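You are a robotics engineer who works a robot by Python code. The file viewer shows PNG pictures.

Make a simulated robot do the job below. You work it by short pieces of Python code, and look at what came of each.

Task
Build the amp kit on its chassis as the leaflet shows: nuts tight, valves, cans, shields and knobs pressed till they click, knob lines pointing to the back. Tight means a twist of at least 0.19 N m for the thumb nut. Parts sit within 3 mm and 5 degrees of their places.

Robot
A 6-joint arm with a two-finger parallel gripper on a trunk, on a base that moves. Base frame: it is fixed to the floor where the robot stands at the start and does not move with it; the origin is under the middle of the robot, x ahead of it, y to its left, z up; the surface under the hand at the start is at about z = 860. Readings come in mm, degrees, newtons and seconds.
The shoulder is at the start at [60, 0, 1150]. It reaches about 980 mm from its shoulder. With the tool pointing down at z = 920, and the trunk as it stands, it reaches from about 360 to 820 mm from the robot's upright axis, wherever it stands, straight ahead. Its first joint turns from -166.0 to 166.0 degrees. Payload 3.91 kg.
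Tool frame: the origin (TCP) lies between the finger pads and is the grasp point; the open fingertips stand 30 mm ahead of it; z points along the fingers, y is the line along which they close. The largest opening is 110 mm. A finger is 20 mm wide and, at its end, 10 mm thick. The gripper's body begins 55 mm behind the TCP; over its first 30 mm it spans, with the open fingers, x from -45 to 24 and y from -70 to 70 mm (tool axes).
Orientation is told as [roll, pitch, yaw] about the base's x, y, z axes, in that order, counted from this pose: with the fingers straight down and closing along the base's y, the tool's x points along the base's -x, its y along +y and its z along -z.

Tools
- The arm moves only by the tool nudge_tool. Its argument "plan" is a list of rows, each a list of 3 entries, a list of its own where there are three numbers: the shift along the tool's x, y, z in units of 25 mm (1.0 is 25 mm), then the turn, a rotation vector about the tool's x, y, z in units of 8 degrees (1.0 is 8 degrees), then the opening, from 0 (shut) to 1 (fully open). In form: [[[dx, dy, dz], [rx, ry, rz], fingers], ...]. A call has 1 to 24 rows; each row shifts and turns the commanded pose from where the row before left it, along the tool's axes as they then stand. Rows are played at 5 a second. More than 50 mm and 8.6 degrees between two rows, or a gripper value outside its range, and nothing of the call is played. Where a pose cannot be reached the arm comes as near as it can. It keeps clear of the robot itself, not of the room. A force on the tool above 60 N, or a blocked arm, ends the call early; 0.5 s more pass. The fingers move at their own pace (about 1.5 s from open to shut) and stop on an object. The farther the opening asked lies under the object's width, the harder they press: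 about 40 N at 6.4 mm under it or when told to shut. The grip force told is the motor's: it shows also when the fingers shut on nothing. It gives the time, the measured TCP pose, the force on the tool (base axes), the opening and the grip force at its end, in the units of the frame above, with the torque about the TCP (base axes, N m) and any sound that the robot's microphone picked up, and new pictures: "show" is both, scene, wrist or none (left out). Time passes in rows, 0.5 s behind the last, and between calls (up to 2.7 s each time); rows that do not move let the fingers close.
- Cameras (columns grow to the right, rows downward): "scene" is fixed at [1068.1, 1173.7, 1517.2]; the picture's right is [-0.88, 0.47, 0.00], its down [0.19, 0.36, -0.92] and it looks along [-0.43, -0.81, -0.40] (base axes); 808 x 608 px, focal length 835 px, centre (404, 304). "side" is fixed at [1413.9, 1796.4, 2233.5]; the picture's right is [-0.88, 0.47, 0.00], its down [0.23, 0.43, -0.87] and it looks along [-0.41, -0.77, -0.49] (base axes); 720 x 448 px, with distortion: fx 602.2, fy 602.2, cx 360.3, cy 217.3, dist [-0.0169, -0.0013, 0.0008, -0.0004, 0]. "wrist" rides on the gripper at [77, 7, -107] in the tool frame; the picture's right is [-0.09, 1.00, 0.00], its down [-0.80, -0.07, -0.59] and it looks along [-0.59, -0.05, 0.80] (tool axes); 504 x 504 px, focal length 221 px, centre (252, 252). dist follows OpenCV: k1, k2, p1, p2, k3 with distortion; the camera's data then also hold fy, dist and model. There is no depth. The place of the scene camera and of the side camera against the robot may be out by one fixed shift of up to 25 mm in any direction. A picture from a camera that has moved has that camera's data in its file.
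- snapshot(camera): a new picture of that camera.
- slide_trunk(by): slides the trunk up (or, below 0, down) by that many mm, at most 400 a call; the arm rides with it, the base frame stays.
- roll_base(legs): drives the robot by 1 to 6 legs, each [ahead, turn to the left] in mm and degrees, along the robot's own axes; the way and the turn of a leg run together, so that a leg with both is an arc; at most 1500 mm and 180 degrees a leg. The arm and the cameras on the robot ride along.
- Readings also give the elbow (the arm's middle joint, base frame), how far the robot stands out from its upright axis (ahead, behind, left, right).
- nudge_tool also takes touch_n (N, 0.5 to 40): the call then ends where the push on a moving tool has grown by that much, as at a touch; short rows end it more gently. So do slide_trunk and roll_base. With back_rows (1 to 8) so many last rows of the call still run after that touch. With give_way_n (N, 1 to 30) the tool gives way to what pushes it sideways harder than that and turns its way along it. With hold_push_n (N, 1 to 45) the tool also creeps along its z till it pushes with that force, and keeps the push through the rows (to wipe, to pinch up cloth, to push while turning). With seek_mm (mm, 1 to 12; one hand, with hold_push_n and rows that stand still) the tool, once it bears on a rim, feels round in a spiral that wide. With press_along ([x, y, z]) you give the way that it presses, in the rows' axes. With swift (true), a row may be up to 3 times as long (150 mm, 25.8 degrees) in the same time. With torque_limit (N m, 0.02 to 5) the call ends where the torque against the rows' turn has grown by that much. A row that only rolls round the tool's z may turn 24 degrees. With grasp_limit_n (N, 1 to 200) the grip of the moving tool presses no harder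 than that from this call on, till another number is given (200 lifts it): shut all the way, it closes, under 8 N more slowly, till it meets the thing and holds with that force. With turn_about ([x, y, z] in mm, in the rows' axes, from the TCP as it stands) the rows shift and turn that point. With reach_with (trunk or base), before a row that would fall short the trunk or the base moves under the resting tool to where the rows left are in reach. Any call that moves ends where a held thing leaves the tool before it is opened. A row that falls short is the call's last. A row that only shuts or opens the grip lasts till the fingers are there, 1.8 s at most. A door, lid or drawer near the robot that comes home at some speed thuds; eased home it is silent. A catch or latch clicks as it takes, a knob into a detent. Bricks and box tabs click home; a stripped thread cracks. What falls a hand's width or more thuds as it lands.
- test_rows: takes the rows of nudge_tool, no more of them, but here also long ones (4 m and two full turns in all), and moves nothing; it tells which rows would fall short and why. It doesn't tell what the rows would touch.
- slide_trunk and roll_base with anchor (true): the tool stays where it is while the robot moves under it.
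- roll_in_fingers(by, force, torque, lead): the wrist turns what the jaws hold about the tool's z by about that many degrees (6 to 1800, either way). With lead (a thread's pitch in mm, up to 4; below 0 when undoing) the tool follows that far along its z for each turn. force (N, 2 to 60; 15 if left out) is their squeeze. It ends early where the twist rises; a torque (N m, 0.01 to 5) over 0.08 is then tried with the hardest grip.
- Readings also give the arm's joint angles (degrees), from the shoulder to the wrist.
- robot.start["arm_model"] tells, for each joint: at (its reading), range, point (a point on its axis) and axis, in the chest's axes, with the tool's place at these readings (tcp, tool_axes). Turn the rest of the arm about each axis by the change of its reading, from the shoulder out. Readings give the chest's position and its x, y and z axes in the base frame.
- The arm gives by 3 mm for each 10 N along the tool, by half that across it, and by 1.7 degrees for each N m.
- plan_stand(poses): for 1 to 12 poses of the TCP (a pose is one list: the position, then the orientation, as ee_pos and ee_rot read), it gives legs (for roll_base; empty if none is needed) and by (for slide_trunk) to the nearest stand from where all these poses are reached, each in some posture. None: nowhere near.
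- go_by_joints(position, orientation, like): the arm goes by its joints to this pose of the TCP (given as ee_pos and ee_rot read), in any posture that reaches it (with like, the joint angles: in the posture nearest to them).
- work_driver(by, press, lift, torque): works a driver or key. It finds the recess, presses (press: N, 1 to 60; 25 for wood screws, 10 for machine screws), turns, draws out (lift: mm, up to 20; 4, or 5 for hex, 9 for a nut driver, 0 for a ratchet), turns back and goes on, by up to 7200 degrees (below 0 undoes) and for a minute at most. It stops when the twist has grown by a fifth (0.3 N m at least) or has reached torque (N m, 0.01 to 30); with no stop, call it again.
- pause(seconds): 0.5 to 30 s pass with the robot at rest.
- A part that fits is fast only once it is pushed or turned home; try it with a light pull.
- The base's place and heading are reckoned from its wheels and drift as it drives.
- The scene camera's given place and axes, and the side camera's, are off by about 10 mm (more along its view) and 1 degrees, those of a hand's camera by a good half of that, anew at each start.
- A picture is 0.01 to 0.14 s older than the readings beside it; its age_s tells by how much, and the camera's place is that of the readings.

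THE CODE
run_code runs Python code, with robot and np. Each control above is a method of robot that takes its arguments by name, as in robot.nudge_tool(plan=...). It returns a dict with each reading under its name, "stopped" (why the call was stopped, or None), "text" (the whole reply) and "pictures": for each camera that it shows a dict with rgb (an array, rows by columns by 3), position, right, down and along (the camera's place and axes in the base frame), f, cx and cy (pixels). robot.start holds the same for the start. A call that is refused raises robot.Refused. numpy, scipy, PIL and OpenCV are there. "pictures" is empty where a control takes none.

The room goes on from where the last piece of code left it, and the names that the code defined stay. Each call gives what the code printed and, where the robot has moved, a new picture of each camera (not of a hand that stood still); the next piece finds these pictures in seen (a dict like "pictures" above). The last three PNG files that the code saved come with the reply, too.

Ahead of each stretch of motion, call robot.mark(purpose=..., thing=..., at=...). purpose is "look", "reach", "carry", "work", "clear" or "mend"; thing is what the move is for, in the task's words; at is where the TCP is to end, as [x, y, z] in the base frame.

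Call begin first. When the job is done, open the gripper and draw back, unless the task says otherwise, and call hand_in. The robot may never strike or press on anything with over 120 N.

Request:
begin()

```text
The code runs in /workdir/runs/start0.
time: 0.0
ee_pos: [379.9, -200.2, 1181.5]
ee_rot: [0.1, 0.0, 0.1]
contact_force: [-0.3, -0.2, -0.9]
ft_torque: [-0.01, -0.01, 0.0]
grip_width: 110.1
finger_force: 0.1
joint angles: [32.1, 0.8, 0.0, 121.1, 0.0, 58.2, -32.1]
elbow: [96.6, -23.8, 1547.6]
trunk travel left (down, up): [-575.0, 35.0]
robot x, y, heading: [-1.4, 1.9, -0.1]
stands out: [437.0, 260.0, 263.0, 271.0]
chest position: [-0.6, 0.1, 1150.6]
chest axes: [[1.0, 0.0, 0.0], [0.0, 1.0, 0.0], [0.0, 0.0, 1.0]]
at 0 s; pictures: scene, wrist, side
```

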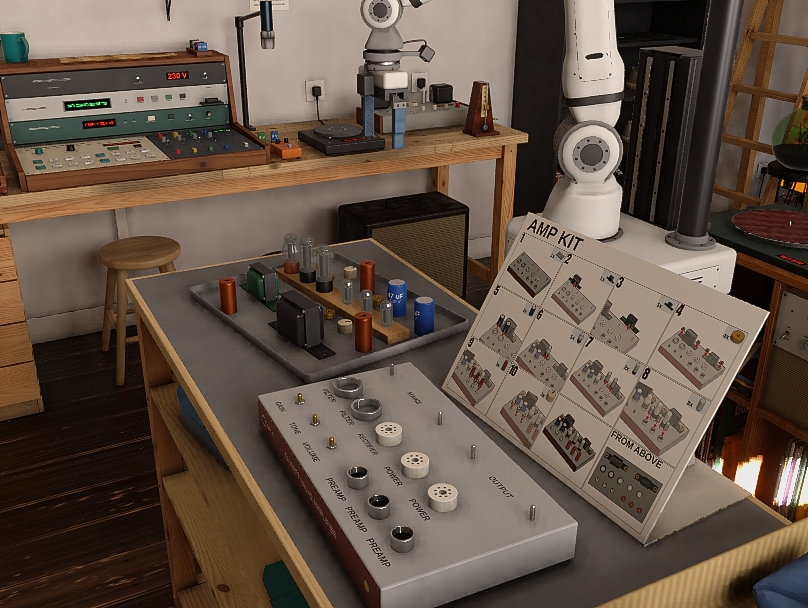

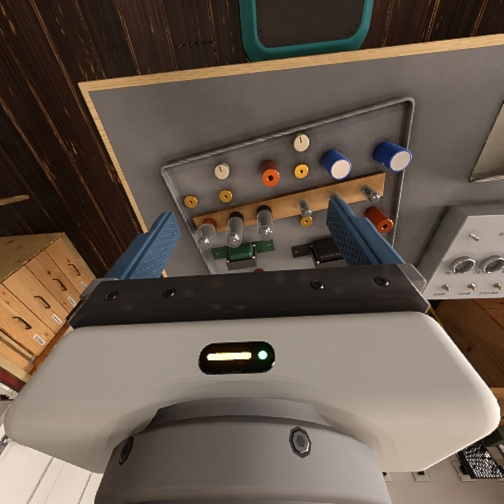

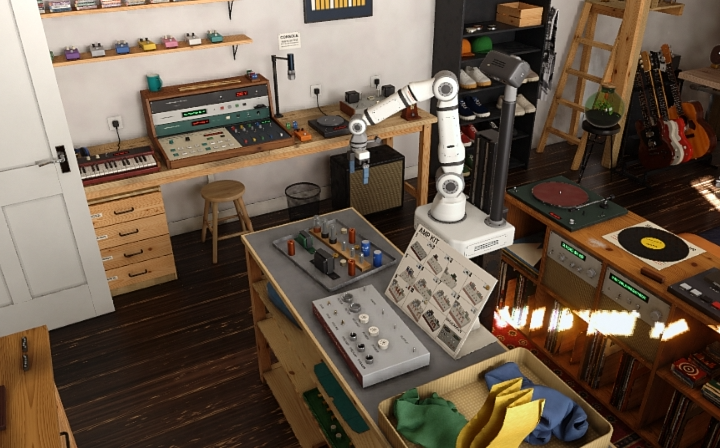

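```python
import os, cv2
from PIL import Image
print(os.getcwd(), os.listdir('.'))
print(robot.start.keys())
print({k:v for k,v in robot.start.items() if k not in ('pictures',)})
for n,p in robot.start['pictures'].items():
    print(n, {k:v for k,v in p.items() if k!='rgb'}, p['rgb'].shape)
def crop(img, x0,y0,x1,y1, s, name):
    im = Image.fromarray(img[y0:y1,x0:x1]).resize(((x1-x0)*s,(y1-y0)*s), Image.LANCZOS)
    im.save(name)
P=robot.start['pictures']
crop(P['scene']['rgb'],430,200,790,560,4,'a.png')
crop(P['scene']['rgb'],180,210,490,400,5,'b.png')
crop(P['scene']['rgb'],250,350,590,608,4,'c.png')
```

```text
/workdir/runs/start0 ['now.json', '.link', '.new', '.mark', '.shown', 'printed.txt', 'pics']
dict_keys(['stopped', 'text', 'time', 'ee_pos', 'ee_rot', 'contact_force', 'ft_torque', 'grip_width', 'finger_force', 'joint angles', 'elbow', 'trunk travel left (down, up)', 'robot x, y, heading', 'stands out', 'chest position', 'chest axes', 'pictures', 'arm_model'])
{'stopped': None, 'text': 'time: 0.0\nee_pos: [379.9, -200.2, 1181.5]\nee_rot: [0.1, 0.0, 0.1]\ncontact_force: [-0.3, -0.2, -0.9]\nft_torque: [-0.01, -0.01, 0.0]\ngrip_width: 110.1\nfinger_force: 0.1\njoint angles: [32.1, 0.8, 0.0, 121.1, 0.0, 58.2, -32.1]\nelbow: [96.6, -23.8, 1547.6]\ntrunk travel left (down, up): [-575.0, 35.0]\nrobot x, y, heading: [-1.4, 1.9, -0.1]\nstands out: [437.0, 260.0, 263.0, 271.0]\nchest position: [-0.6, 0.1, 1150.6]\nchest axes: [[1.0, 0.0, 0.0], [0.0, 1.0, 0.0], [0.0, 0.0, 1.0]]', 'time': 0.0, 'ee_pos': [379.9, -200.2, 1181.5], 'ee_rot': [0.1, 0.0, 0.1], 'contact_force': [-0.3, -0.2, -0.9], 'ft_torque': [-0.01, -0.01, 0.0], 'grip_width': 110.1, 'finger_force': 0.1, 'joint angles': [32.1, 0.8, 0.0, 121.1, 0.0, 58.2, -32.1], 'elbow': [96.6, -23.8, 1547.6], 'trunk travel left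 (down, up)': [-575.0, 35.0], 'robot x, y, heading': [-1.4, 1.9, -0.1], 'stands out': [437.0, 260.0, 263.0, 271.0], 'chest position': [-0.6, 0.1, 1150.6], 'chest axes': [[1.0, 0.0, 0.0], [0.0, 1.0, 0.0], [0.0, 0.0, 1.0]], 'arm_model': {'at': [32.14, 0.77, 0.0, 121.08, 0.0, 58.15, -32.14], 'range': [[-164.0, 164.0], [-84.0, 118.0], [0.0, 0.0], [2.0, 147.0], [-164.0, 164.0], [-115.0, 115.0], [-172.0, 172.0]], 'point': [[60.0, 0.0, -159.8], [59.9, 0.0, 0.2], [61.3, -0.9, 120.1], [96.5, -23.0, 399.6], [198.5, -87.1, 369.3], [379.5, -200.8, 236.5], [379.5, -200.8, 166.5]], 'axis': [[0.0, 0.0, -1.0], [0.532, 0.8468, 0.0], [0.0, 0.0, 0.0], [0.532, 0.8468, 0.0], [0.7193, -0.4519, -0.5276], [0.532, 0.8468, 0.0], [0.0, 0.0, -1.0]], 'slides': [False, False, False, False, False, False, False], 'tcp': [379.5, -200.8, 31.5], 'tool_axes': [[-1.0, 0.0, 0.0], [0.0, 1.0, 0.0], [0.0, 0.0, -1.0]]}}
scene {'position': array([1068.1, 1173.7, 1517.2]), 'right': array([-0.8836,  0.4682,  0.    ]), 'down': array([ 0.1883,  0.3554, -0.9155]), 'along': array([-0.4287, -0.809 , -0.4022]), 'f': 835.2, 'cx': 404.0, 'cy': 304.0, 'age_s': 0.074} (608, 808, 3)
wrist {'position': array([ 302.3, -196.1, 1288.7]), 'right': array([ 8.88e-02,  9.96e-01, -3.00e-04]), 'down': array([ 0.8006, -0.0712,  0.5949]), 'along': array([ 0.5926, -0.0529, -0.8037]), 'f': 221.0, 'cx': 252.0, 'cy': 252.0, 'age_s': 0.026} (504, 504, 3)
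side {'position': array([1413.9, 1796.4, 2233.5]), 'right': array([-0.8829,  0.4696,  0.    ]), 'down': array([ 0.2313,  0.4349, -0.8703]), 'along': array([-0.4087, -0.7684, -0.4926]), 'f': 602.2, 'cx': 360.3, 'cy': 217.3, 'fy': 602.2, 'dist': array([-0.0169, -0.0013,  0.0008, -0.0004,  0.    ]), 'model': 'radial', 'age_s': 0.063} (448, 720, 3)
at 0 s; pictures: a.png, b.png, c.png
```

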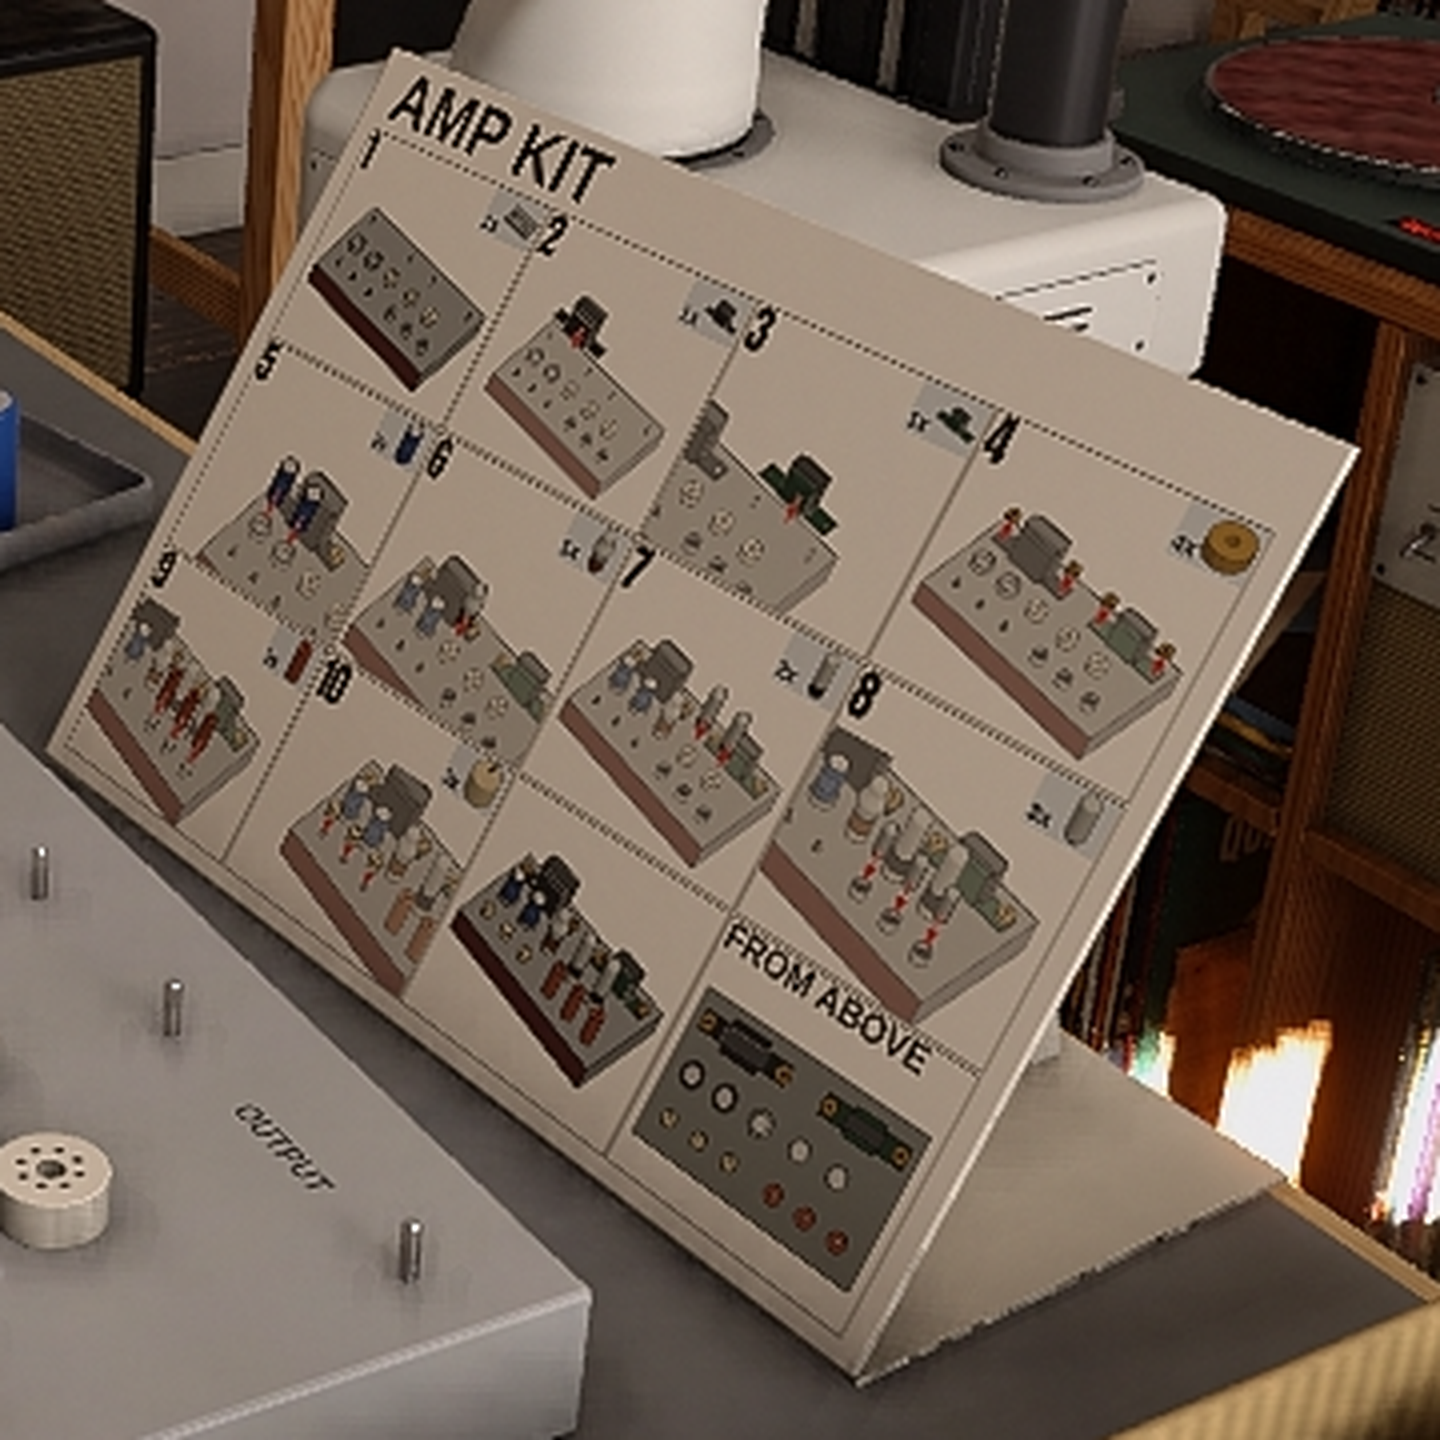

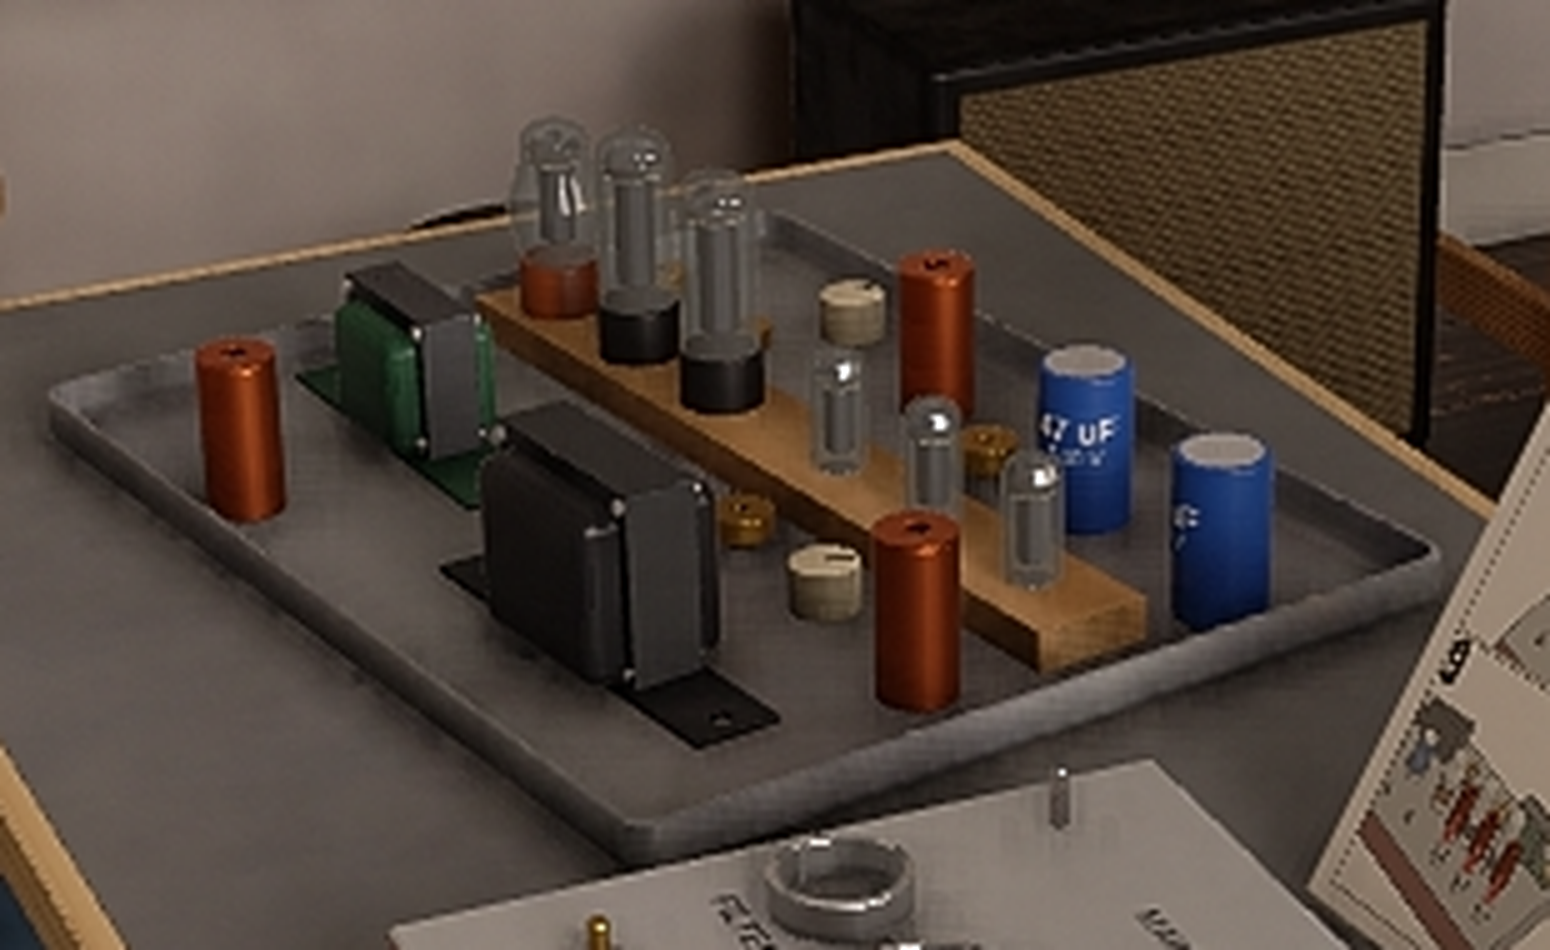

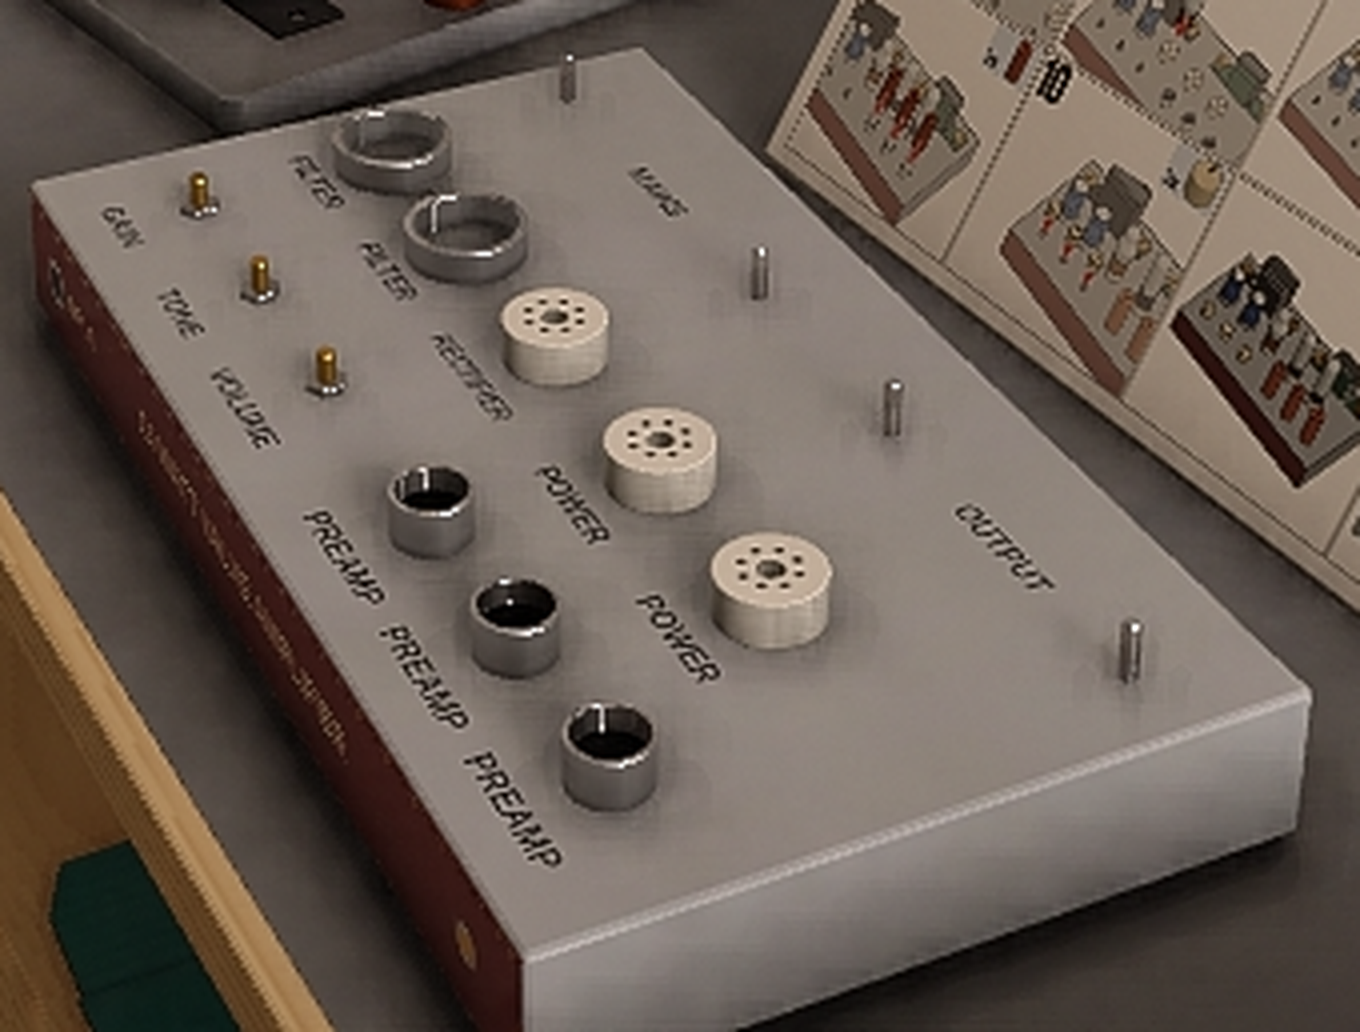

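```python
S=P['scene']['rgb']
src=np.float32([[430+395/4,200+48/4],[430+1358/4,200+449/4],[430+858/4,200+1384/4],[430+47/4,200+748/4]])
W,H=2000,1500
dst=np.float32([[0,0],[W,0],[W,H],[0,H]])
M=cv2.getPerspectiveTransform(src,dst)
L=cv2.warpPerspective(S,M,(W,H),flags=cv2.INTER_CUBIC)
Image.fromarray(L).save('a.png')
crop(P['wrist']['rgb'],140,80,504,320,4,'b.png')
crop(P['side']['rgb'],230,190,530,420,5,'c.png')
```

```text
at 0 s; pictures: a.png, b.png, c.png
```

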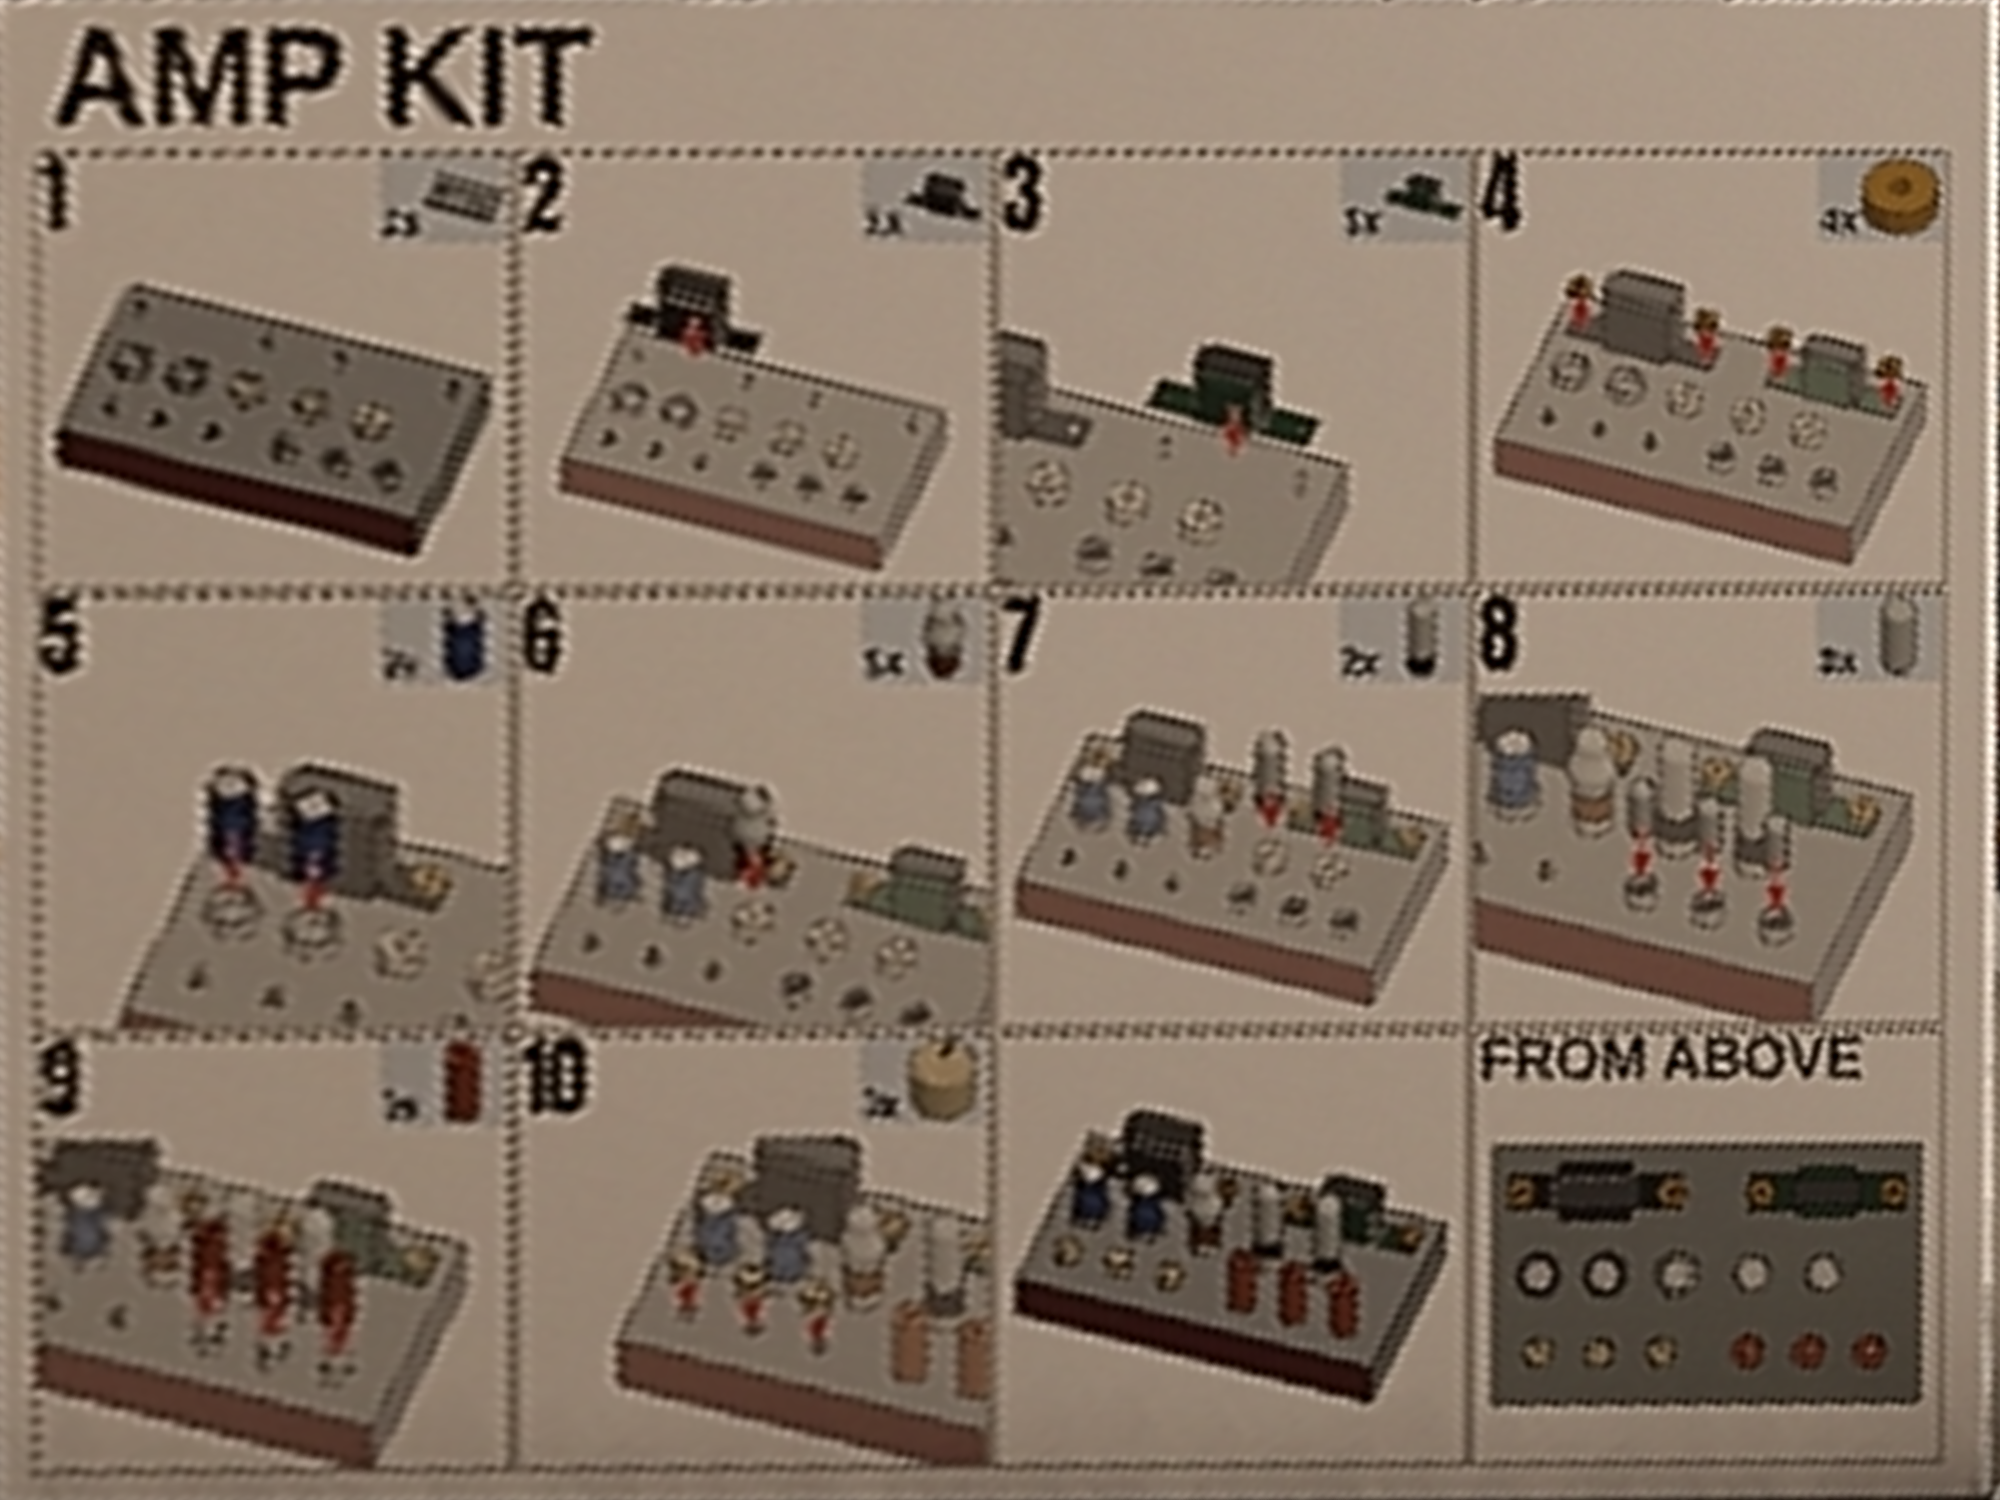

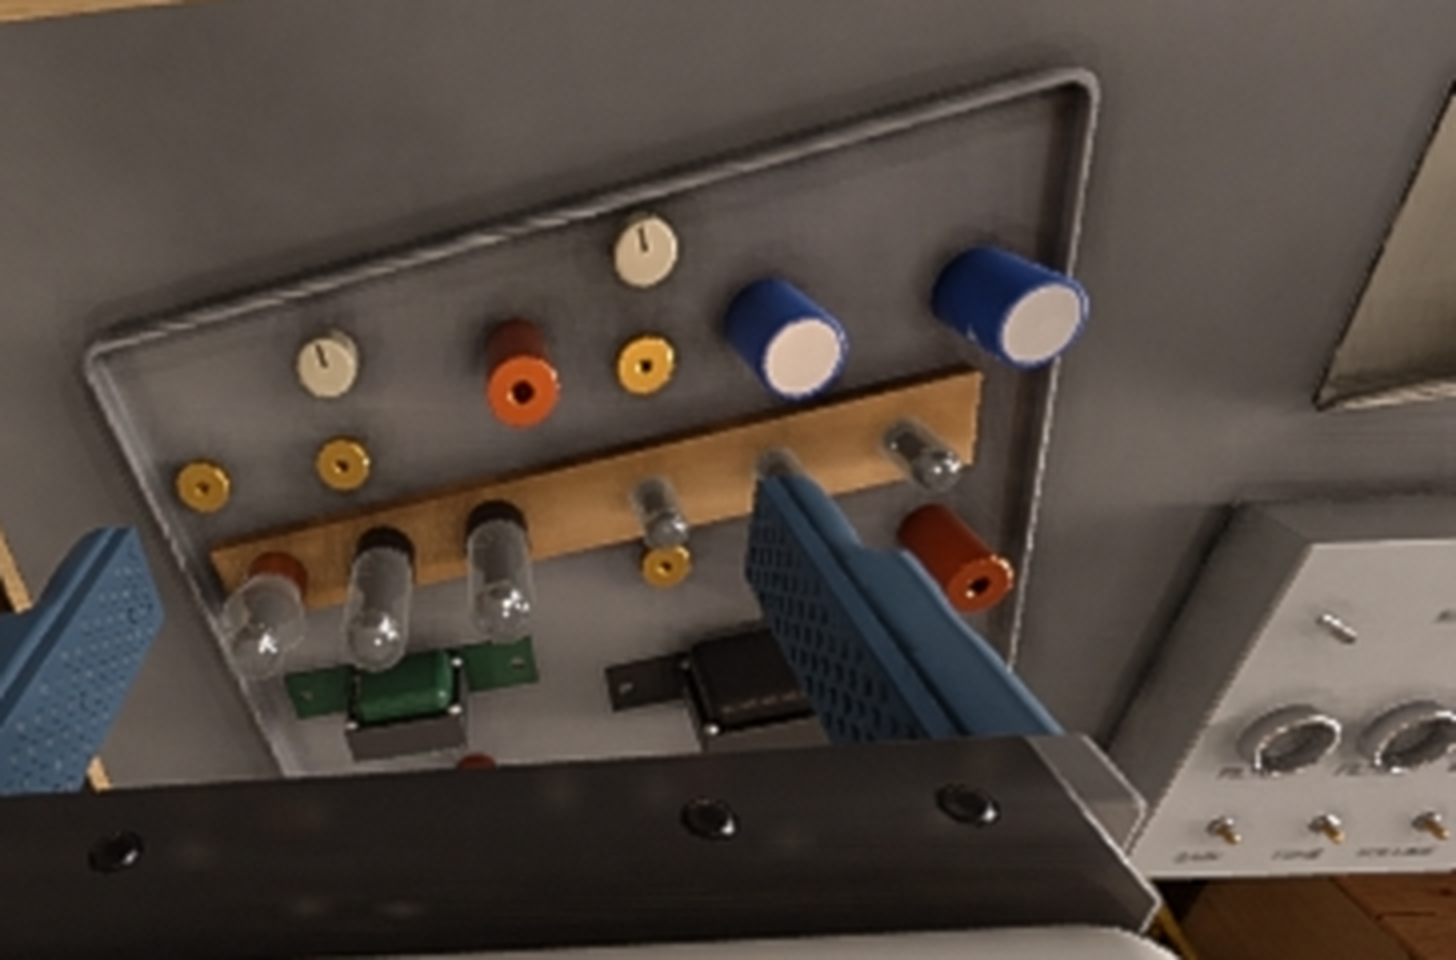

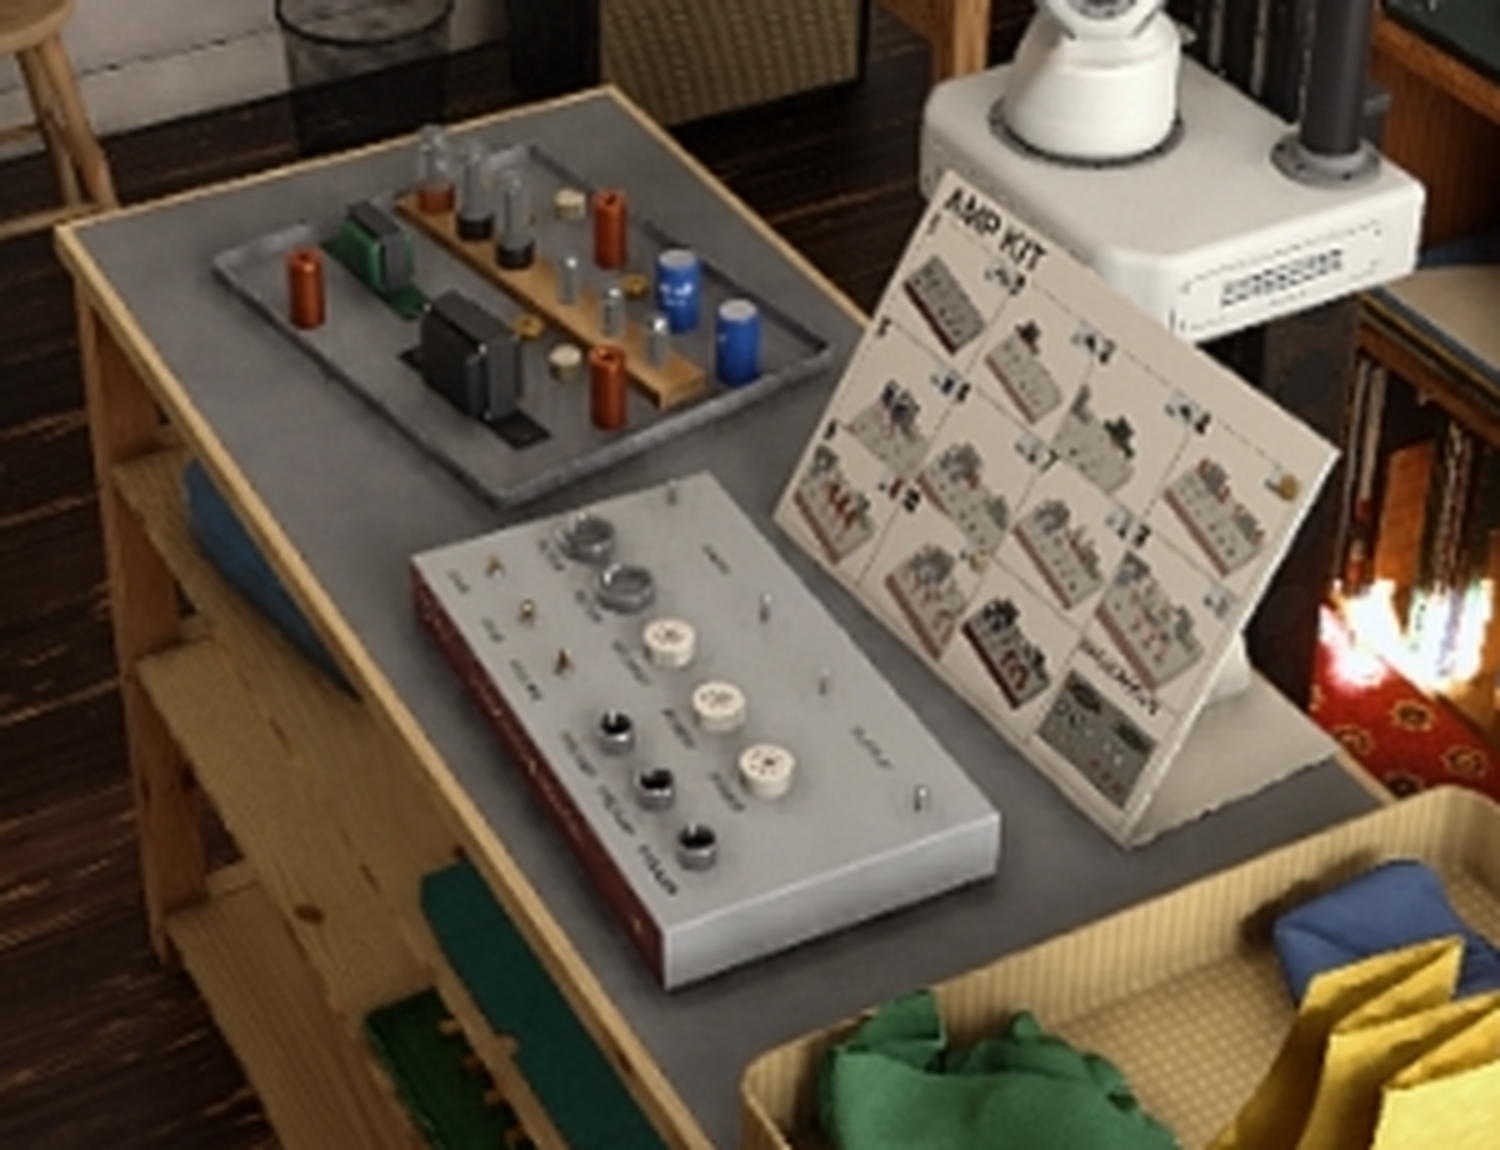

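```python
lib = r'''
import numpy as np, cv2
from PIL import Image, ImageDraw
from scipy.spatial.transform import Rotation as Rot
from scipy.optimize import least_squares
R0=np.diag([-1.,1.,-1.])
def rpy2R(r): return Rot.from_euler('xyz',r,degrees=True).as_matrix()@R0
def R2rpy(R): return Rot.from_matrix(R@R0.T).as_euler('xyz',degrees=True)
def camof(p):
    A=np.array([p['right'],p['down'],p['along']],float)
    U,_,Vt=np.linalg.svd(A); A=U@Vt
    return dict(C=np.array(p['position'],float),A=A,f=p['f'],cx=p['cx'],cy=p['cy'],dist=p.get('dist',None))
def proj(c,X):
    X=np.asarray(X,float); q=(X-c['C'])@c['A'].T
    x=q[...,0]/q[...,2]; y=q[...,1]/q[...,2]
    if c['dist'] is not None:
        k1,k2,p1,p2,k3=c['dist']; r2=x*x+y*y; k=1+k1*r2+k2*r2*r2+k3*r2**3
        x,y=x*k+2*p1*x*y+p2*(r2+2*x*x), y*k+p1*(r2+2*y*y)+2*p2*x*y
    return np.stack([c['f']*x+c['cx'],c['f']*y+c['cy']],-1)
def ray(c,uv):
    x=(uv[0]-c['cx'])/c['f']; y=(uv[1]-c['cy'])/c['f']
    if c['dist'] is not None:
        x,y=cv2.undistortPoints(np.array([[[x,y]]],float),np.eye(3),np.array(c['dist']))[0,0]
    d=np.array([x,y,1.])@c['A']; return d/np.linalg.norm(d)
def onz(c,uv,z):
    d=ray(c,uv); return c['C']+d*(z-c['C'][2])/d[2]
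def tri(obs):
    A=np.zeros((3,3)); b=np.zeros(3)
    for c,uv in obs:
        d=ray(c,uv); M=np.eye(3)-np.outer(d,d); A+=M; b+=M@c['C']
    return np.linalg.solve(A,b)
def crop(img,x0,y0,x1,y1,s,name,gamma=1.0):
    a=img[y0:y1,x0:x1]
    if gamma!=1.0: a=(255*(a/255.)**gamma).astype(np.uint8)
    Image.fromarray(a).resize(((x1-x0)*s,(y1-y0)*s),Image.BICUBIC).save(name)
np.set_printoptions(precision=2,suppress=True,linewidth=160)
'''
open('lib.py','w').write(lib); exec(lib)
cS,cW,cD=camof(P['scene']),camof(P['wrist']),camof(P['side'])
sb=lambda x,y:(180+x/5,210+y/5); sc=lambda x,y:(250+x/4,350+y/4); sa=lambda x,y:(430+x/4,200+y/4)
w0=lambda x,y:(140+x/4,80+y/4); sd=lambda x,y:(230+x/5,190+y/5)
OB={
'shA':dict(S=sb(236,353),D=sd(305,256)),
'shB':dict(S=sb(937,263),W=w0(522,391),D=sd(610,196)),
'shC':dict(S=sb(917,527),W=w0(981,583),D=sd(608,353)),
'can1':dict(S=sb(1087,361),W=w0(802,355),D=sd(678,260)),
'can2':dict(S=sb(1222,450),W=w0(1041,320),D=sd(738,309)),
'kn2':dict(S=sb(852,295),W=w0(646,252),D=sd(570,197)),
'kn3':dict(S=sb(825,558),D=sd(566,355)),
'nut3':dict(S=sb(988,437),W=w0(646,365),D=sd(636,283)),
'nut4':dict(S=sb(745,507),W=w0(666,567),D=sd(528,322)),
'st1t':dict(S=sc(569,58),W=w0(1351,636),D=sd(672,484)),
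'st2t':dict(S=sc(760,250),D=sd(766,596)),
'st3t':dict(S=sc(893,384),D=sd(826,671)),
'st4t':dict(S=sc(1132,625),D=sd(922,789)),
'sh1t':dict(S=sc(199,176),W=w0(1236,839),D=sd(494,556)),
'sh2t':dict(S=sc(260,260),W=w0(1339,837),D=sd(527,602)),
'sh3t':dict(S=sc(326,351),W=w0(1444,834),D=sd(564,652)),
'oct1':dict(S=sc(555,317),D=sd(669,636)),
'oct2':dict(S=sc(659,440),D=sd(719,698)),
'oct3':dict(S=sc(770,569),D=sd(767,762)),
'nov1':dict(S=sc(430,490),D=sd(616,722)),
'nov2':dict(S=sc(515,604),D=sd(655,779)),
'nov3':dict(S=sc(609,731),D=sd(697,838)),
'cl1':dict(S=sc(392,140),W=w0(1295,741),D=sd(586,532)),
'cl2':dict(S=sc(466,228),W=w0(1420,738),D=sd(625,583)),
'chBL':dict(S=sc(641,47),W=w0(1311,544),D=sd(709,472)),
'chFL':dict(S=sc(32,186),D=sd(411,557)),
'chFR':dict(S=sc(524,960),D=sd(666,929)),
'chBR':dict(S=sc(1311,692),D=sd(998,815)),
'chBRb':dict(S=sc(1297,828),D=sd(996,875)),
'lfTL':dict(S=sa(395,48),D=sd(948,169)),
'lfTR':dict(S=sa(1358,449),D=sd(1339,453)),
'lfBR':dict(S=sa(858,1384),D=sd(1130,848)),
'lfBL':dict(S=sa(47,748),W=w0(1318,405),D=sd(775,520)),
'tab1':dict(S=sb(958,143),D=sd(610,87)),
'tab2':dict(S=(126,280),W=(78.5,83.5),D=sd(57,228)),
'rk1':dict(S=sb(1146,597),W=w0(981,372),D=sd(704,372)),
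'rk2':dict(S=sb(1040,630),W=w0(976,460),D=sd(661,393)),
}
OB['tab1']['W']=(78.5,83.5); del OB['tab2']['W']
cams=dict(S=cS,W=cW,D=cD)
names=list(OB)
X0=np.array([tri([(cams[k],uv) for k,uv in OB[n].items()]) for n in names])
def pert(c,p):
    d=dict(c); d['C']=c['C']+p[:3]; d['A']=c['A']@Rot.from_rotvec(np.radians(p[3:6])).as_matrix().T; return d
def res(x):
    sh=x[18:21]
    cc=dict(S=pert(cS,x[0:6]+np.r_[sh,0,0,0]),W=pert(cW,x[6:12]),D=pert(cD,x[12:18]+np.r_[sh,0,0,0]))
    X=x[21:].reshape(-1,3); r=[]
    for i,n in enumerate(names):
        for k,uv in OB[n].items(): r+=list((proj(cc[k],X[i])-uv)/0.4)
    r+=list(x[0:3]/10)+list(x[3:6]/.7)+list(x[6:9]/4)+list(x[9:12]/.4)+list(x[12:15]/10)+list(x[15:18]/.7)+list(sh/12)
    g=lambda n:X[names.index(n)]
    for grp in (['chBL','chFL','chFR','chBR'],['st1t','st2t','st3t','st4t'],['oct1','oct2','oct3'],['nov1','nov2','nov3'],['sh1t','sh2t','sh3t'],['shA','shB','shC'],['can1','can2'],['kn2','kn3'],['nut3','nut4'],['tab1','tab2','chBRb']):
        z=np.array([g(n)[2] for n in grp]); r+=list((z-z.mean())/0.5)
    r.append((g('tab1')[2]-860)/5)
    return np.array(r)
s=least_squares(res,np.r_[np.zeros(21),X0.ravel()],loss='soft_l1')
print(s.x[:21], s.cost)
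X=s.x[21:].reshape(-1,3)
for n,x in zip(names,X): print(n,x)
PT0=dict(zip(names,X))
x=s.x; cS1=pert(cS,x[0:6]+np.r_[x[18:21],0,0,0]); cW1=pert(cW,x[6:12]); cD1=pert(cD,x[12:18]+np.r_[x[18:21],0,0,0])
```

```text
[ -2.74  -2.2   -2.32   0.4    0.19  -0.19  -0.09   0.14   2.5    0.09  -0.     0.08   3.36   1.27  -4.35  -0.41   0.03   0.2    0.78  -1.29 -13.58] 217.43778130316306
shA [ 687.18 -209.58  924.85]
shB [ 422.87 -175.4   924.9 ]
shC [533.23  38.14 924.76]
can1 [418.14 -62.17 924.83]
can2 [413.11  29.6  924.83]
kn2 [ 480.06 -125.26  939.47]
kn3 [582.66  73.78 939.33]
nut3 [ 431.49 -115.37  877.05]
nut4 [ 537.33 -100.    877.03]
st1t [575.17 221.9  930.68]
st2t [580.54 368.06 930.66]
st3t [584.15 454.3  930.7 ]
st4t [589.36 583.41 930.7 ]
sh1t [722.46 233.08 926.7 ]
sh2t [725.01 292.42 926.72]
sh3t [727.46 352.05 926.84]
oct1 [658.62 373.92 931.16]
oct2 [661.64 447.46 931.13]
oct3 [664.32 516.53 931.14]
nov1 [729.96 433.48 927.07]
nov2 [732.05 492.86 927.09]
nov3 [734.16 552.2  927.1 ]
cl1 [651.3  235.63 923.44]
cl2 [654.42 301.53 923.88]
chBL [531.93 196.8  912.57]
chFL [767.82 189.67 912.58]
chFR [784.08 602.12 912.58]
chBR [548.22 611.2  912.6 ]
chBRb [542.1  605.12 858.24]
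lfTL [ 335.61  203.22 1120.61]
lfTR [ 315.11  623.08 1121.82]
lfBR [442.82 613.97 841.81]
lfBL [484.06 213.06 864.67]
tab1 [ 272.73 -464.23  858.12]
tab2 [ 823.3  -463.8   858.28]
rk1 [447.29  37.14 879.63]
rk2 [491.08  45.59 880.26]
at 0 s; pictures: none, as the robot has not moved
```

```python
print(onz(cS1,sb(852,295),880), onz(cW1,w0(646,252),880), onz(cW1,w0(328,365),880), onz(cS1,sb(825,558),880))
OB['kn2']['W']=w0(328,365)
X0=np.array([tri([(cams[k],uv) for k,uv in OB[n].items()]) for n in names])
s=least_squares(res,np.r_[np.zeros(21),X0.ravel()],loss='soft_l1')
print(s.x[:21], s.cost)
X=s.x[21:].reshape(-1,3)
x=s.x; cS1=pert(cS,x[0:6]+np.r_[x[18:21],0,0,0]); cW1=pert(cW,x[6:12]); cD1=pert(cD,x[12:18]+np.r_[x[18:21],0,0,0])
cc=dict(S=cS1,W=cW1,D=cD1)
for n,x in zip(names,X): print(n,x,{k:(proj(cc[k],x)-uv).round(1).tolist() for k,uv in OB[n].items()})
PT0=dict(zip(names,X))
```

```text
[ 418.91 -263.25  880.  ] [ 383.71 -118.3   880.  ] [ 418.29 -260.48  880.  ] [531.83 -40.8  880.  ]
[ -2.84  -2.94  -2.52   0.41   0.22  -0.16  -0.12   0.2    2.39  -0.06  -0.1    0.08   3.73   1.59  -4.05  -0.4    0.07   0.24   1.11  -1.81 -13.36] 21.268153584880636
shA [ 687.75 -210.47  924.96] {'S': [0.0, -0.0], 'D': [-0.0, 0.1]}
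shB [ 423.43 -176.32  925.05] {'S': [-0.0, -0.0], 'W': [-0.0, -0.1], 'D': [-0.0, 0.5]}
shC [533.58  36.97 924.88] {'S': [0.1, -0.1], 'W': [-0.0, 0.1], 'D': [0.1, 0.2]}
can1 [418.59 -63.24 925.04] {'S': [-0.3, 0.1], 'W': [0.1, -0.2], 'D': [-0.1, -0.3]}
can2 [413.46  28.31 925.02] {'S': [0.1, -0.1], 'W': [-0.0, 0.0], 'D': [-0.1, 0.2]}
kn2 [ 419.38 -261.71  880.96] {'S': [0.6, 0.0], 'W': [-0.1, 0.4], 'D': [0.0, 0.1]}
kn3 [533.29 -39.59 881.02] {'S': [-0.0, 0.1], 'D': [0.0, -0.3]}
nut3 [ 432.   -116.42  877.26] {'S': [-0.1, 0.1], 'W': [0.1, -0.3], 'D': [-0.5, -0.2]}
nut4 [ 537.86 -101.03  877.23] {'S': [-0.4, -0.2], 'W': [0.2, -0.5], 'D': [0.0, 0.1]}
st1t [575.26 220.33 930.58] {'S': [-0.1, -0.1], 'W': [0.1, -0.1], 'D': [0.0, 0.2]}
st2t [580.55 366.47 930.55] {'S': [0.0, -0.1], 'D': [-0.1, 0.3]}
st3t [584.12 452.72 930.59] {'S': [0.1, 0.1], 'D': [-0.2, -0.2]}
st4t [589.25 581.86 930.59] {'S': [-0.0, 0.1], 'D': [0.0, -0.2]}
sh1t [722.63 231.73 926.55] {'S': [0.0, 0.1], 'W': [-0.1, 0.2], 'D': [0.2, -0.1]}
sh2t [725.12 290.95 926.54] {'S': [-0.2, -0.1], 'W': [0.1, -0.1], 'D': [0.3, 0.2]}
sh3t [727.51 350.46 926.61] {'S': [-0.1, -0.0], 'W': [0.1, -0.2], 'D': [-0.1, 0.1]}
oct1 [658.37 371.78 930.58] {'S': [-0.0, 0.1], 'D': [0.0, -0.2]}
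oct2 [661.35 445.39 930.55] {'S': [0.1, -0.1], 'D': [-0.2, 0.2]}
oct3 [663.99 514.52 930.56] {'S': [0.0, -0.0], 'D': [-0.1, 0.0]}
nov1 [729.8  431.52 926.52] {'S': [0.0, -0.1], 'D': [-0.1, 0.3]}
nov2 [731.86 490.95 926.54] {'S': [-0.0, 0.0], 'D': [0.1, -0.1]}
nov3 [733.93 550.33 926.55] {'S': [-0.0, 0.1], 'D': [0.0, -0.3]}
cl1 [651.46 234.18 923.34] {'S': [0.2, 0.0], 'W': [-0.2, 0.6], 'D': [0.2, 0.1]}
cl2 [654.46 299.9  923.67] {'S': [0.2, -0.0], 'W': [-0.2, 0.5], 'D': [0.1, 0.1]}
chBL [532.04 195.21 912.49] {'S': [-0.2, 0.1], 'W': [0.2, -0.4], 'D': [-0.3, -0.2]}
chFL [768.07 188.38 912.48] {'S': [-0.1, -0.0], 'D': [0.2, 0.0]}
chFR [784.11 600.81 912.49] {'S': [0.1, -0.1], 'D': [-0.4, 0.6]}
chBR [548.05 609.64 912.51] {'S': [-0.1, -0.0], 'D': [0.3, 0.1]}
chBRb [542.08 603.77 858.34] {'S': [-0.1, 0.1], 'D': [0.3, -0.8]}
lfTL [ 335.07  200.53 1120.33] {'S': [-0.0, -0.0], 'D': [0.1, 0.0]}
lfTR [ 314.49  621.03 1121.74] {'S': [0.0, 0.0], 'D': [-0.0, -0.0]}
lfBR [442.22 612.08 841.39] {'S': [-0.0, -0.0], 'D': [0.0, 0.1]}
lfBL [484.26 211.33 864.56] {'S': [0.3, 0.1], 'W': [-0.1, 0.2], 'D': [-0.4, -0.6]}
tab1 [ 273.35 -465.52  858.24] {'S': [0.1, -0.1], 'D': [0.5, -0.0], 'W': [-0.0, 0.2]}
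tab2 [ 823.97 -464.25  858.36] {'S': [0.0, 0.2], 'D': [-0.1, -0.4]}
rk1 [447.66  35.82 879.78] {'S': [-0.4, -0.1], 'W': [0.1, -0.3], 'D': [0.0, 0.2]}
rk2 [491.43  44.3  880.37] {'S': [0.3, 0.1], 'W': [-0.1, 0.2], 'D': [-0.1, -0.2]}
at 0 s; pictures: none, as the robot has not moved
```

```python
crop(P['wrist']['rgb'],200,0,420,110,6,'a.png',0.6)
crop(P['side']['rgb'],380,0,720,380,4,'b.png',0.7)
for z in (150,250,300,350):
    print(z,[onz(cW1,uv,z).round(0).tolist() for uv in [(240,2),(243,45),(262,62),(300,57),(350,50),(366,35),(373,2)]])
pts={'nut1':onz(cW1,w0(203,486),877),'nut2':onz(cW1,w0(343,464),877),'kn1':onz(cW1,w0(646,252),881)}
for k,v in pts.items(): print(k,v)
for n,uvS,uvW in [('rect',sb(555,122),w0(258,655)),('pw1',sb(637,130),w0(377,642)),('pw2',sb(718,177),w0(503,612)),('pre1',sb(838,355),w0(668,528)),('pre3',sb(1033,455),w0(943,469)),('outhole1',None,w0(307,695)),('outhole2',None,w0(517,661)),('mhole1',None,w0(627,687)),('mhole2',sb(722,719),None)]:
    if uvS and uvW: print(n,tri([(cS1,uvS),(cW1,uvW)]))
    elif uvW: print(n,onz(cW1,uvW,866))
    else: print(n,onz(cS1,uvS,866))
poses=[[688,-210,930,0,0,0],[734,550,1040,0,0,0],[734,550,950,0,0,0],[589,582,940,0,0,0],[480,-345,890,0,0,0],[384,-118,890,0,0,0],[413,28,920,0,0,0]]
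print(robot.plan_stand(poses=poses))
```

```text
150 [[59.0, -218.0, 150.0], [169.0, -220.0, 150.0], [224.0, -151.0, 150.0], [223.0, -3.0, 150.0], [219.0, 187.0, 150.0], [182.0, 239.0, 150.0], [99.0, 245.0, 150.0]]
250 [[80.0, -216.0, 250.0], [181.0, -218.0, 250.0], [231.0, -155.0, 250.0], [230.0, -20.0, 250.0], [226.0, 153.0, 250.0], [193.0, 201.0, 250.0], [117.0, 206.0, 250.0]]
300 [[91.0, -215.0, 300.0], [187.0, -217.0, 300.0], [235.0, -157.0, 300.0], [233.0, -28.0, 300.0], [230.0, 137.0, 300.0], [198.0, 182.0, 300.0], [126.0, 187.0, 300.0]]
350 [[101.0, -214.0, 350.0], [193.0, -216.0, 350.0], [238.0, -159.0, 350.0], [237.0, -37.0, 350.0], [234.0, 120.0, 350.0], [203.0, 163.0, 350.0], [135.0, 168.0, 350.0]]
nut1 [ 472.92 -334.06  877.  ]
nut2 [ 467.6  -262.64  877.  ]
kn1 [ 384.09 -119.49  881.  ]
rect [ 525.59 -304.55  956.73]
pw1 [ 514.14 -246.74  970.  ]
pw2 [ 504.68 -190.96  967.73]
pre1 [ 493.19 -112.46  923.22]
pre3 [473.62   4.43 925.66]
outhole1 [ 614.62 -309.08  866.  ]
outhole2 [ 600.61 -181.97  866.  ]
mhole1 [ 625.26 -117.18  866.  ]
mhole2 [601.84  28.81 866.  ]
{'stopped': None, 'text': 'legs: None\nby: None', 'legs': None, 'by': None, 'pictures': {}}
at 0 s; pictures: scene, wrist, side, a.png, b.png
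```

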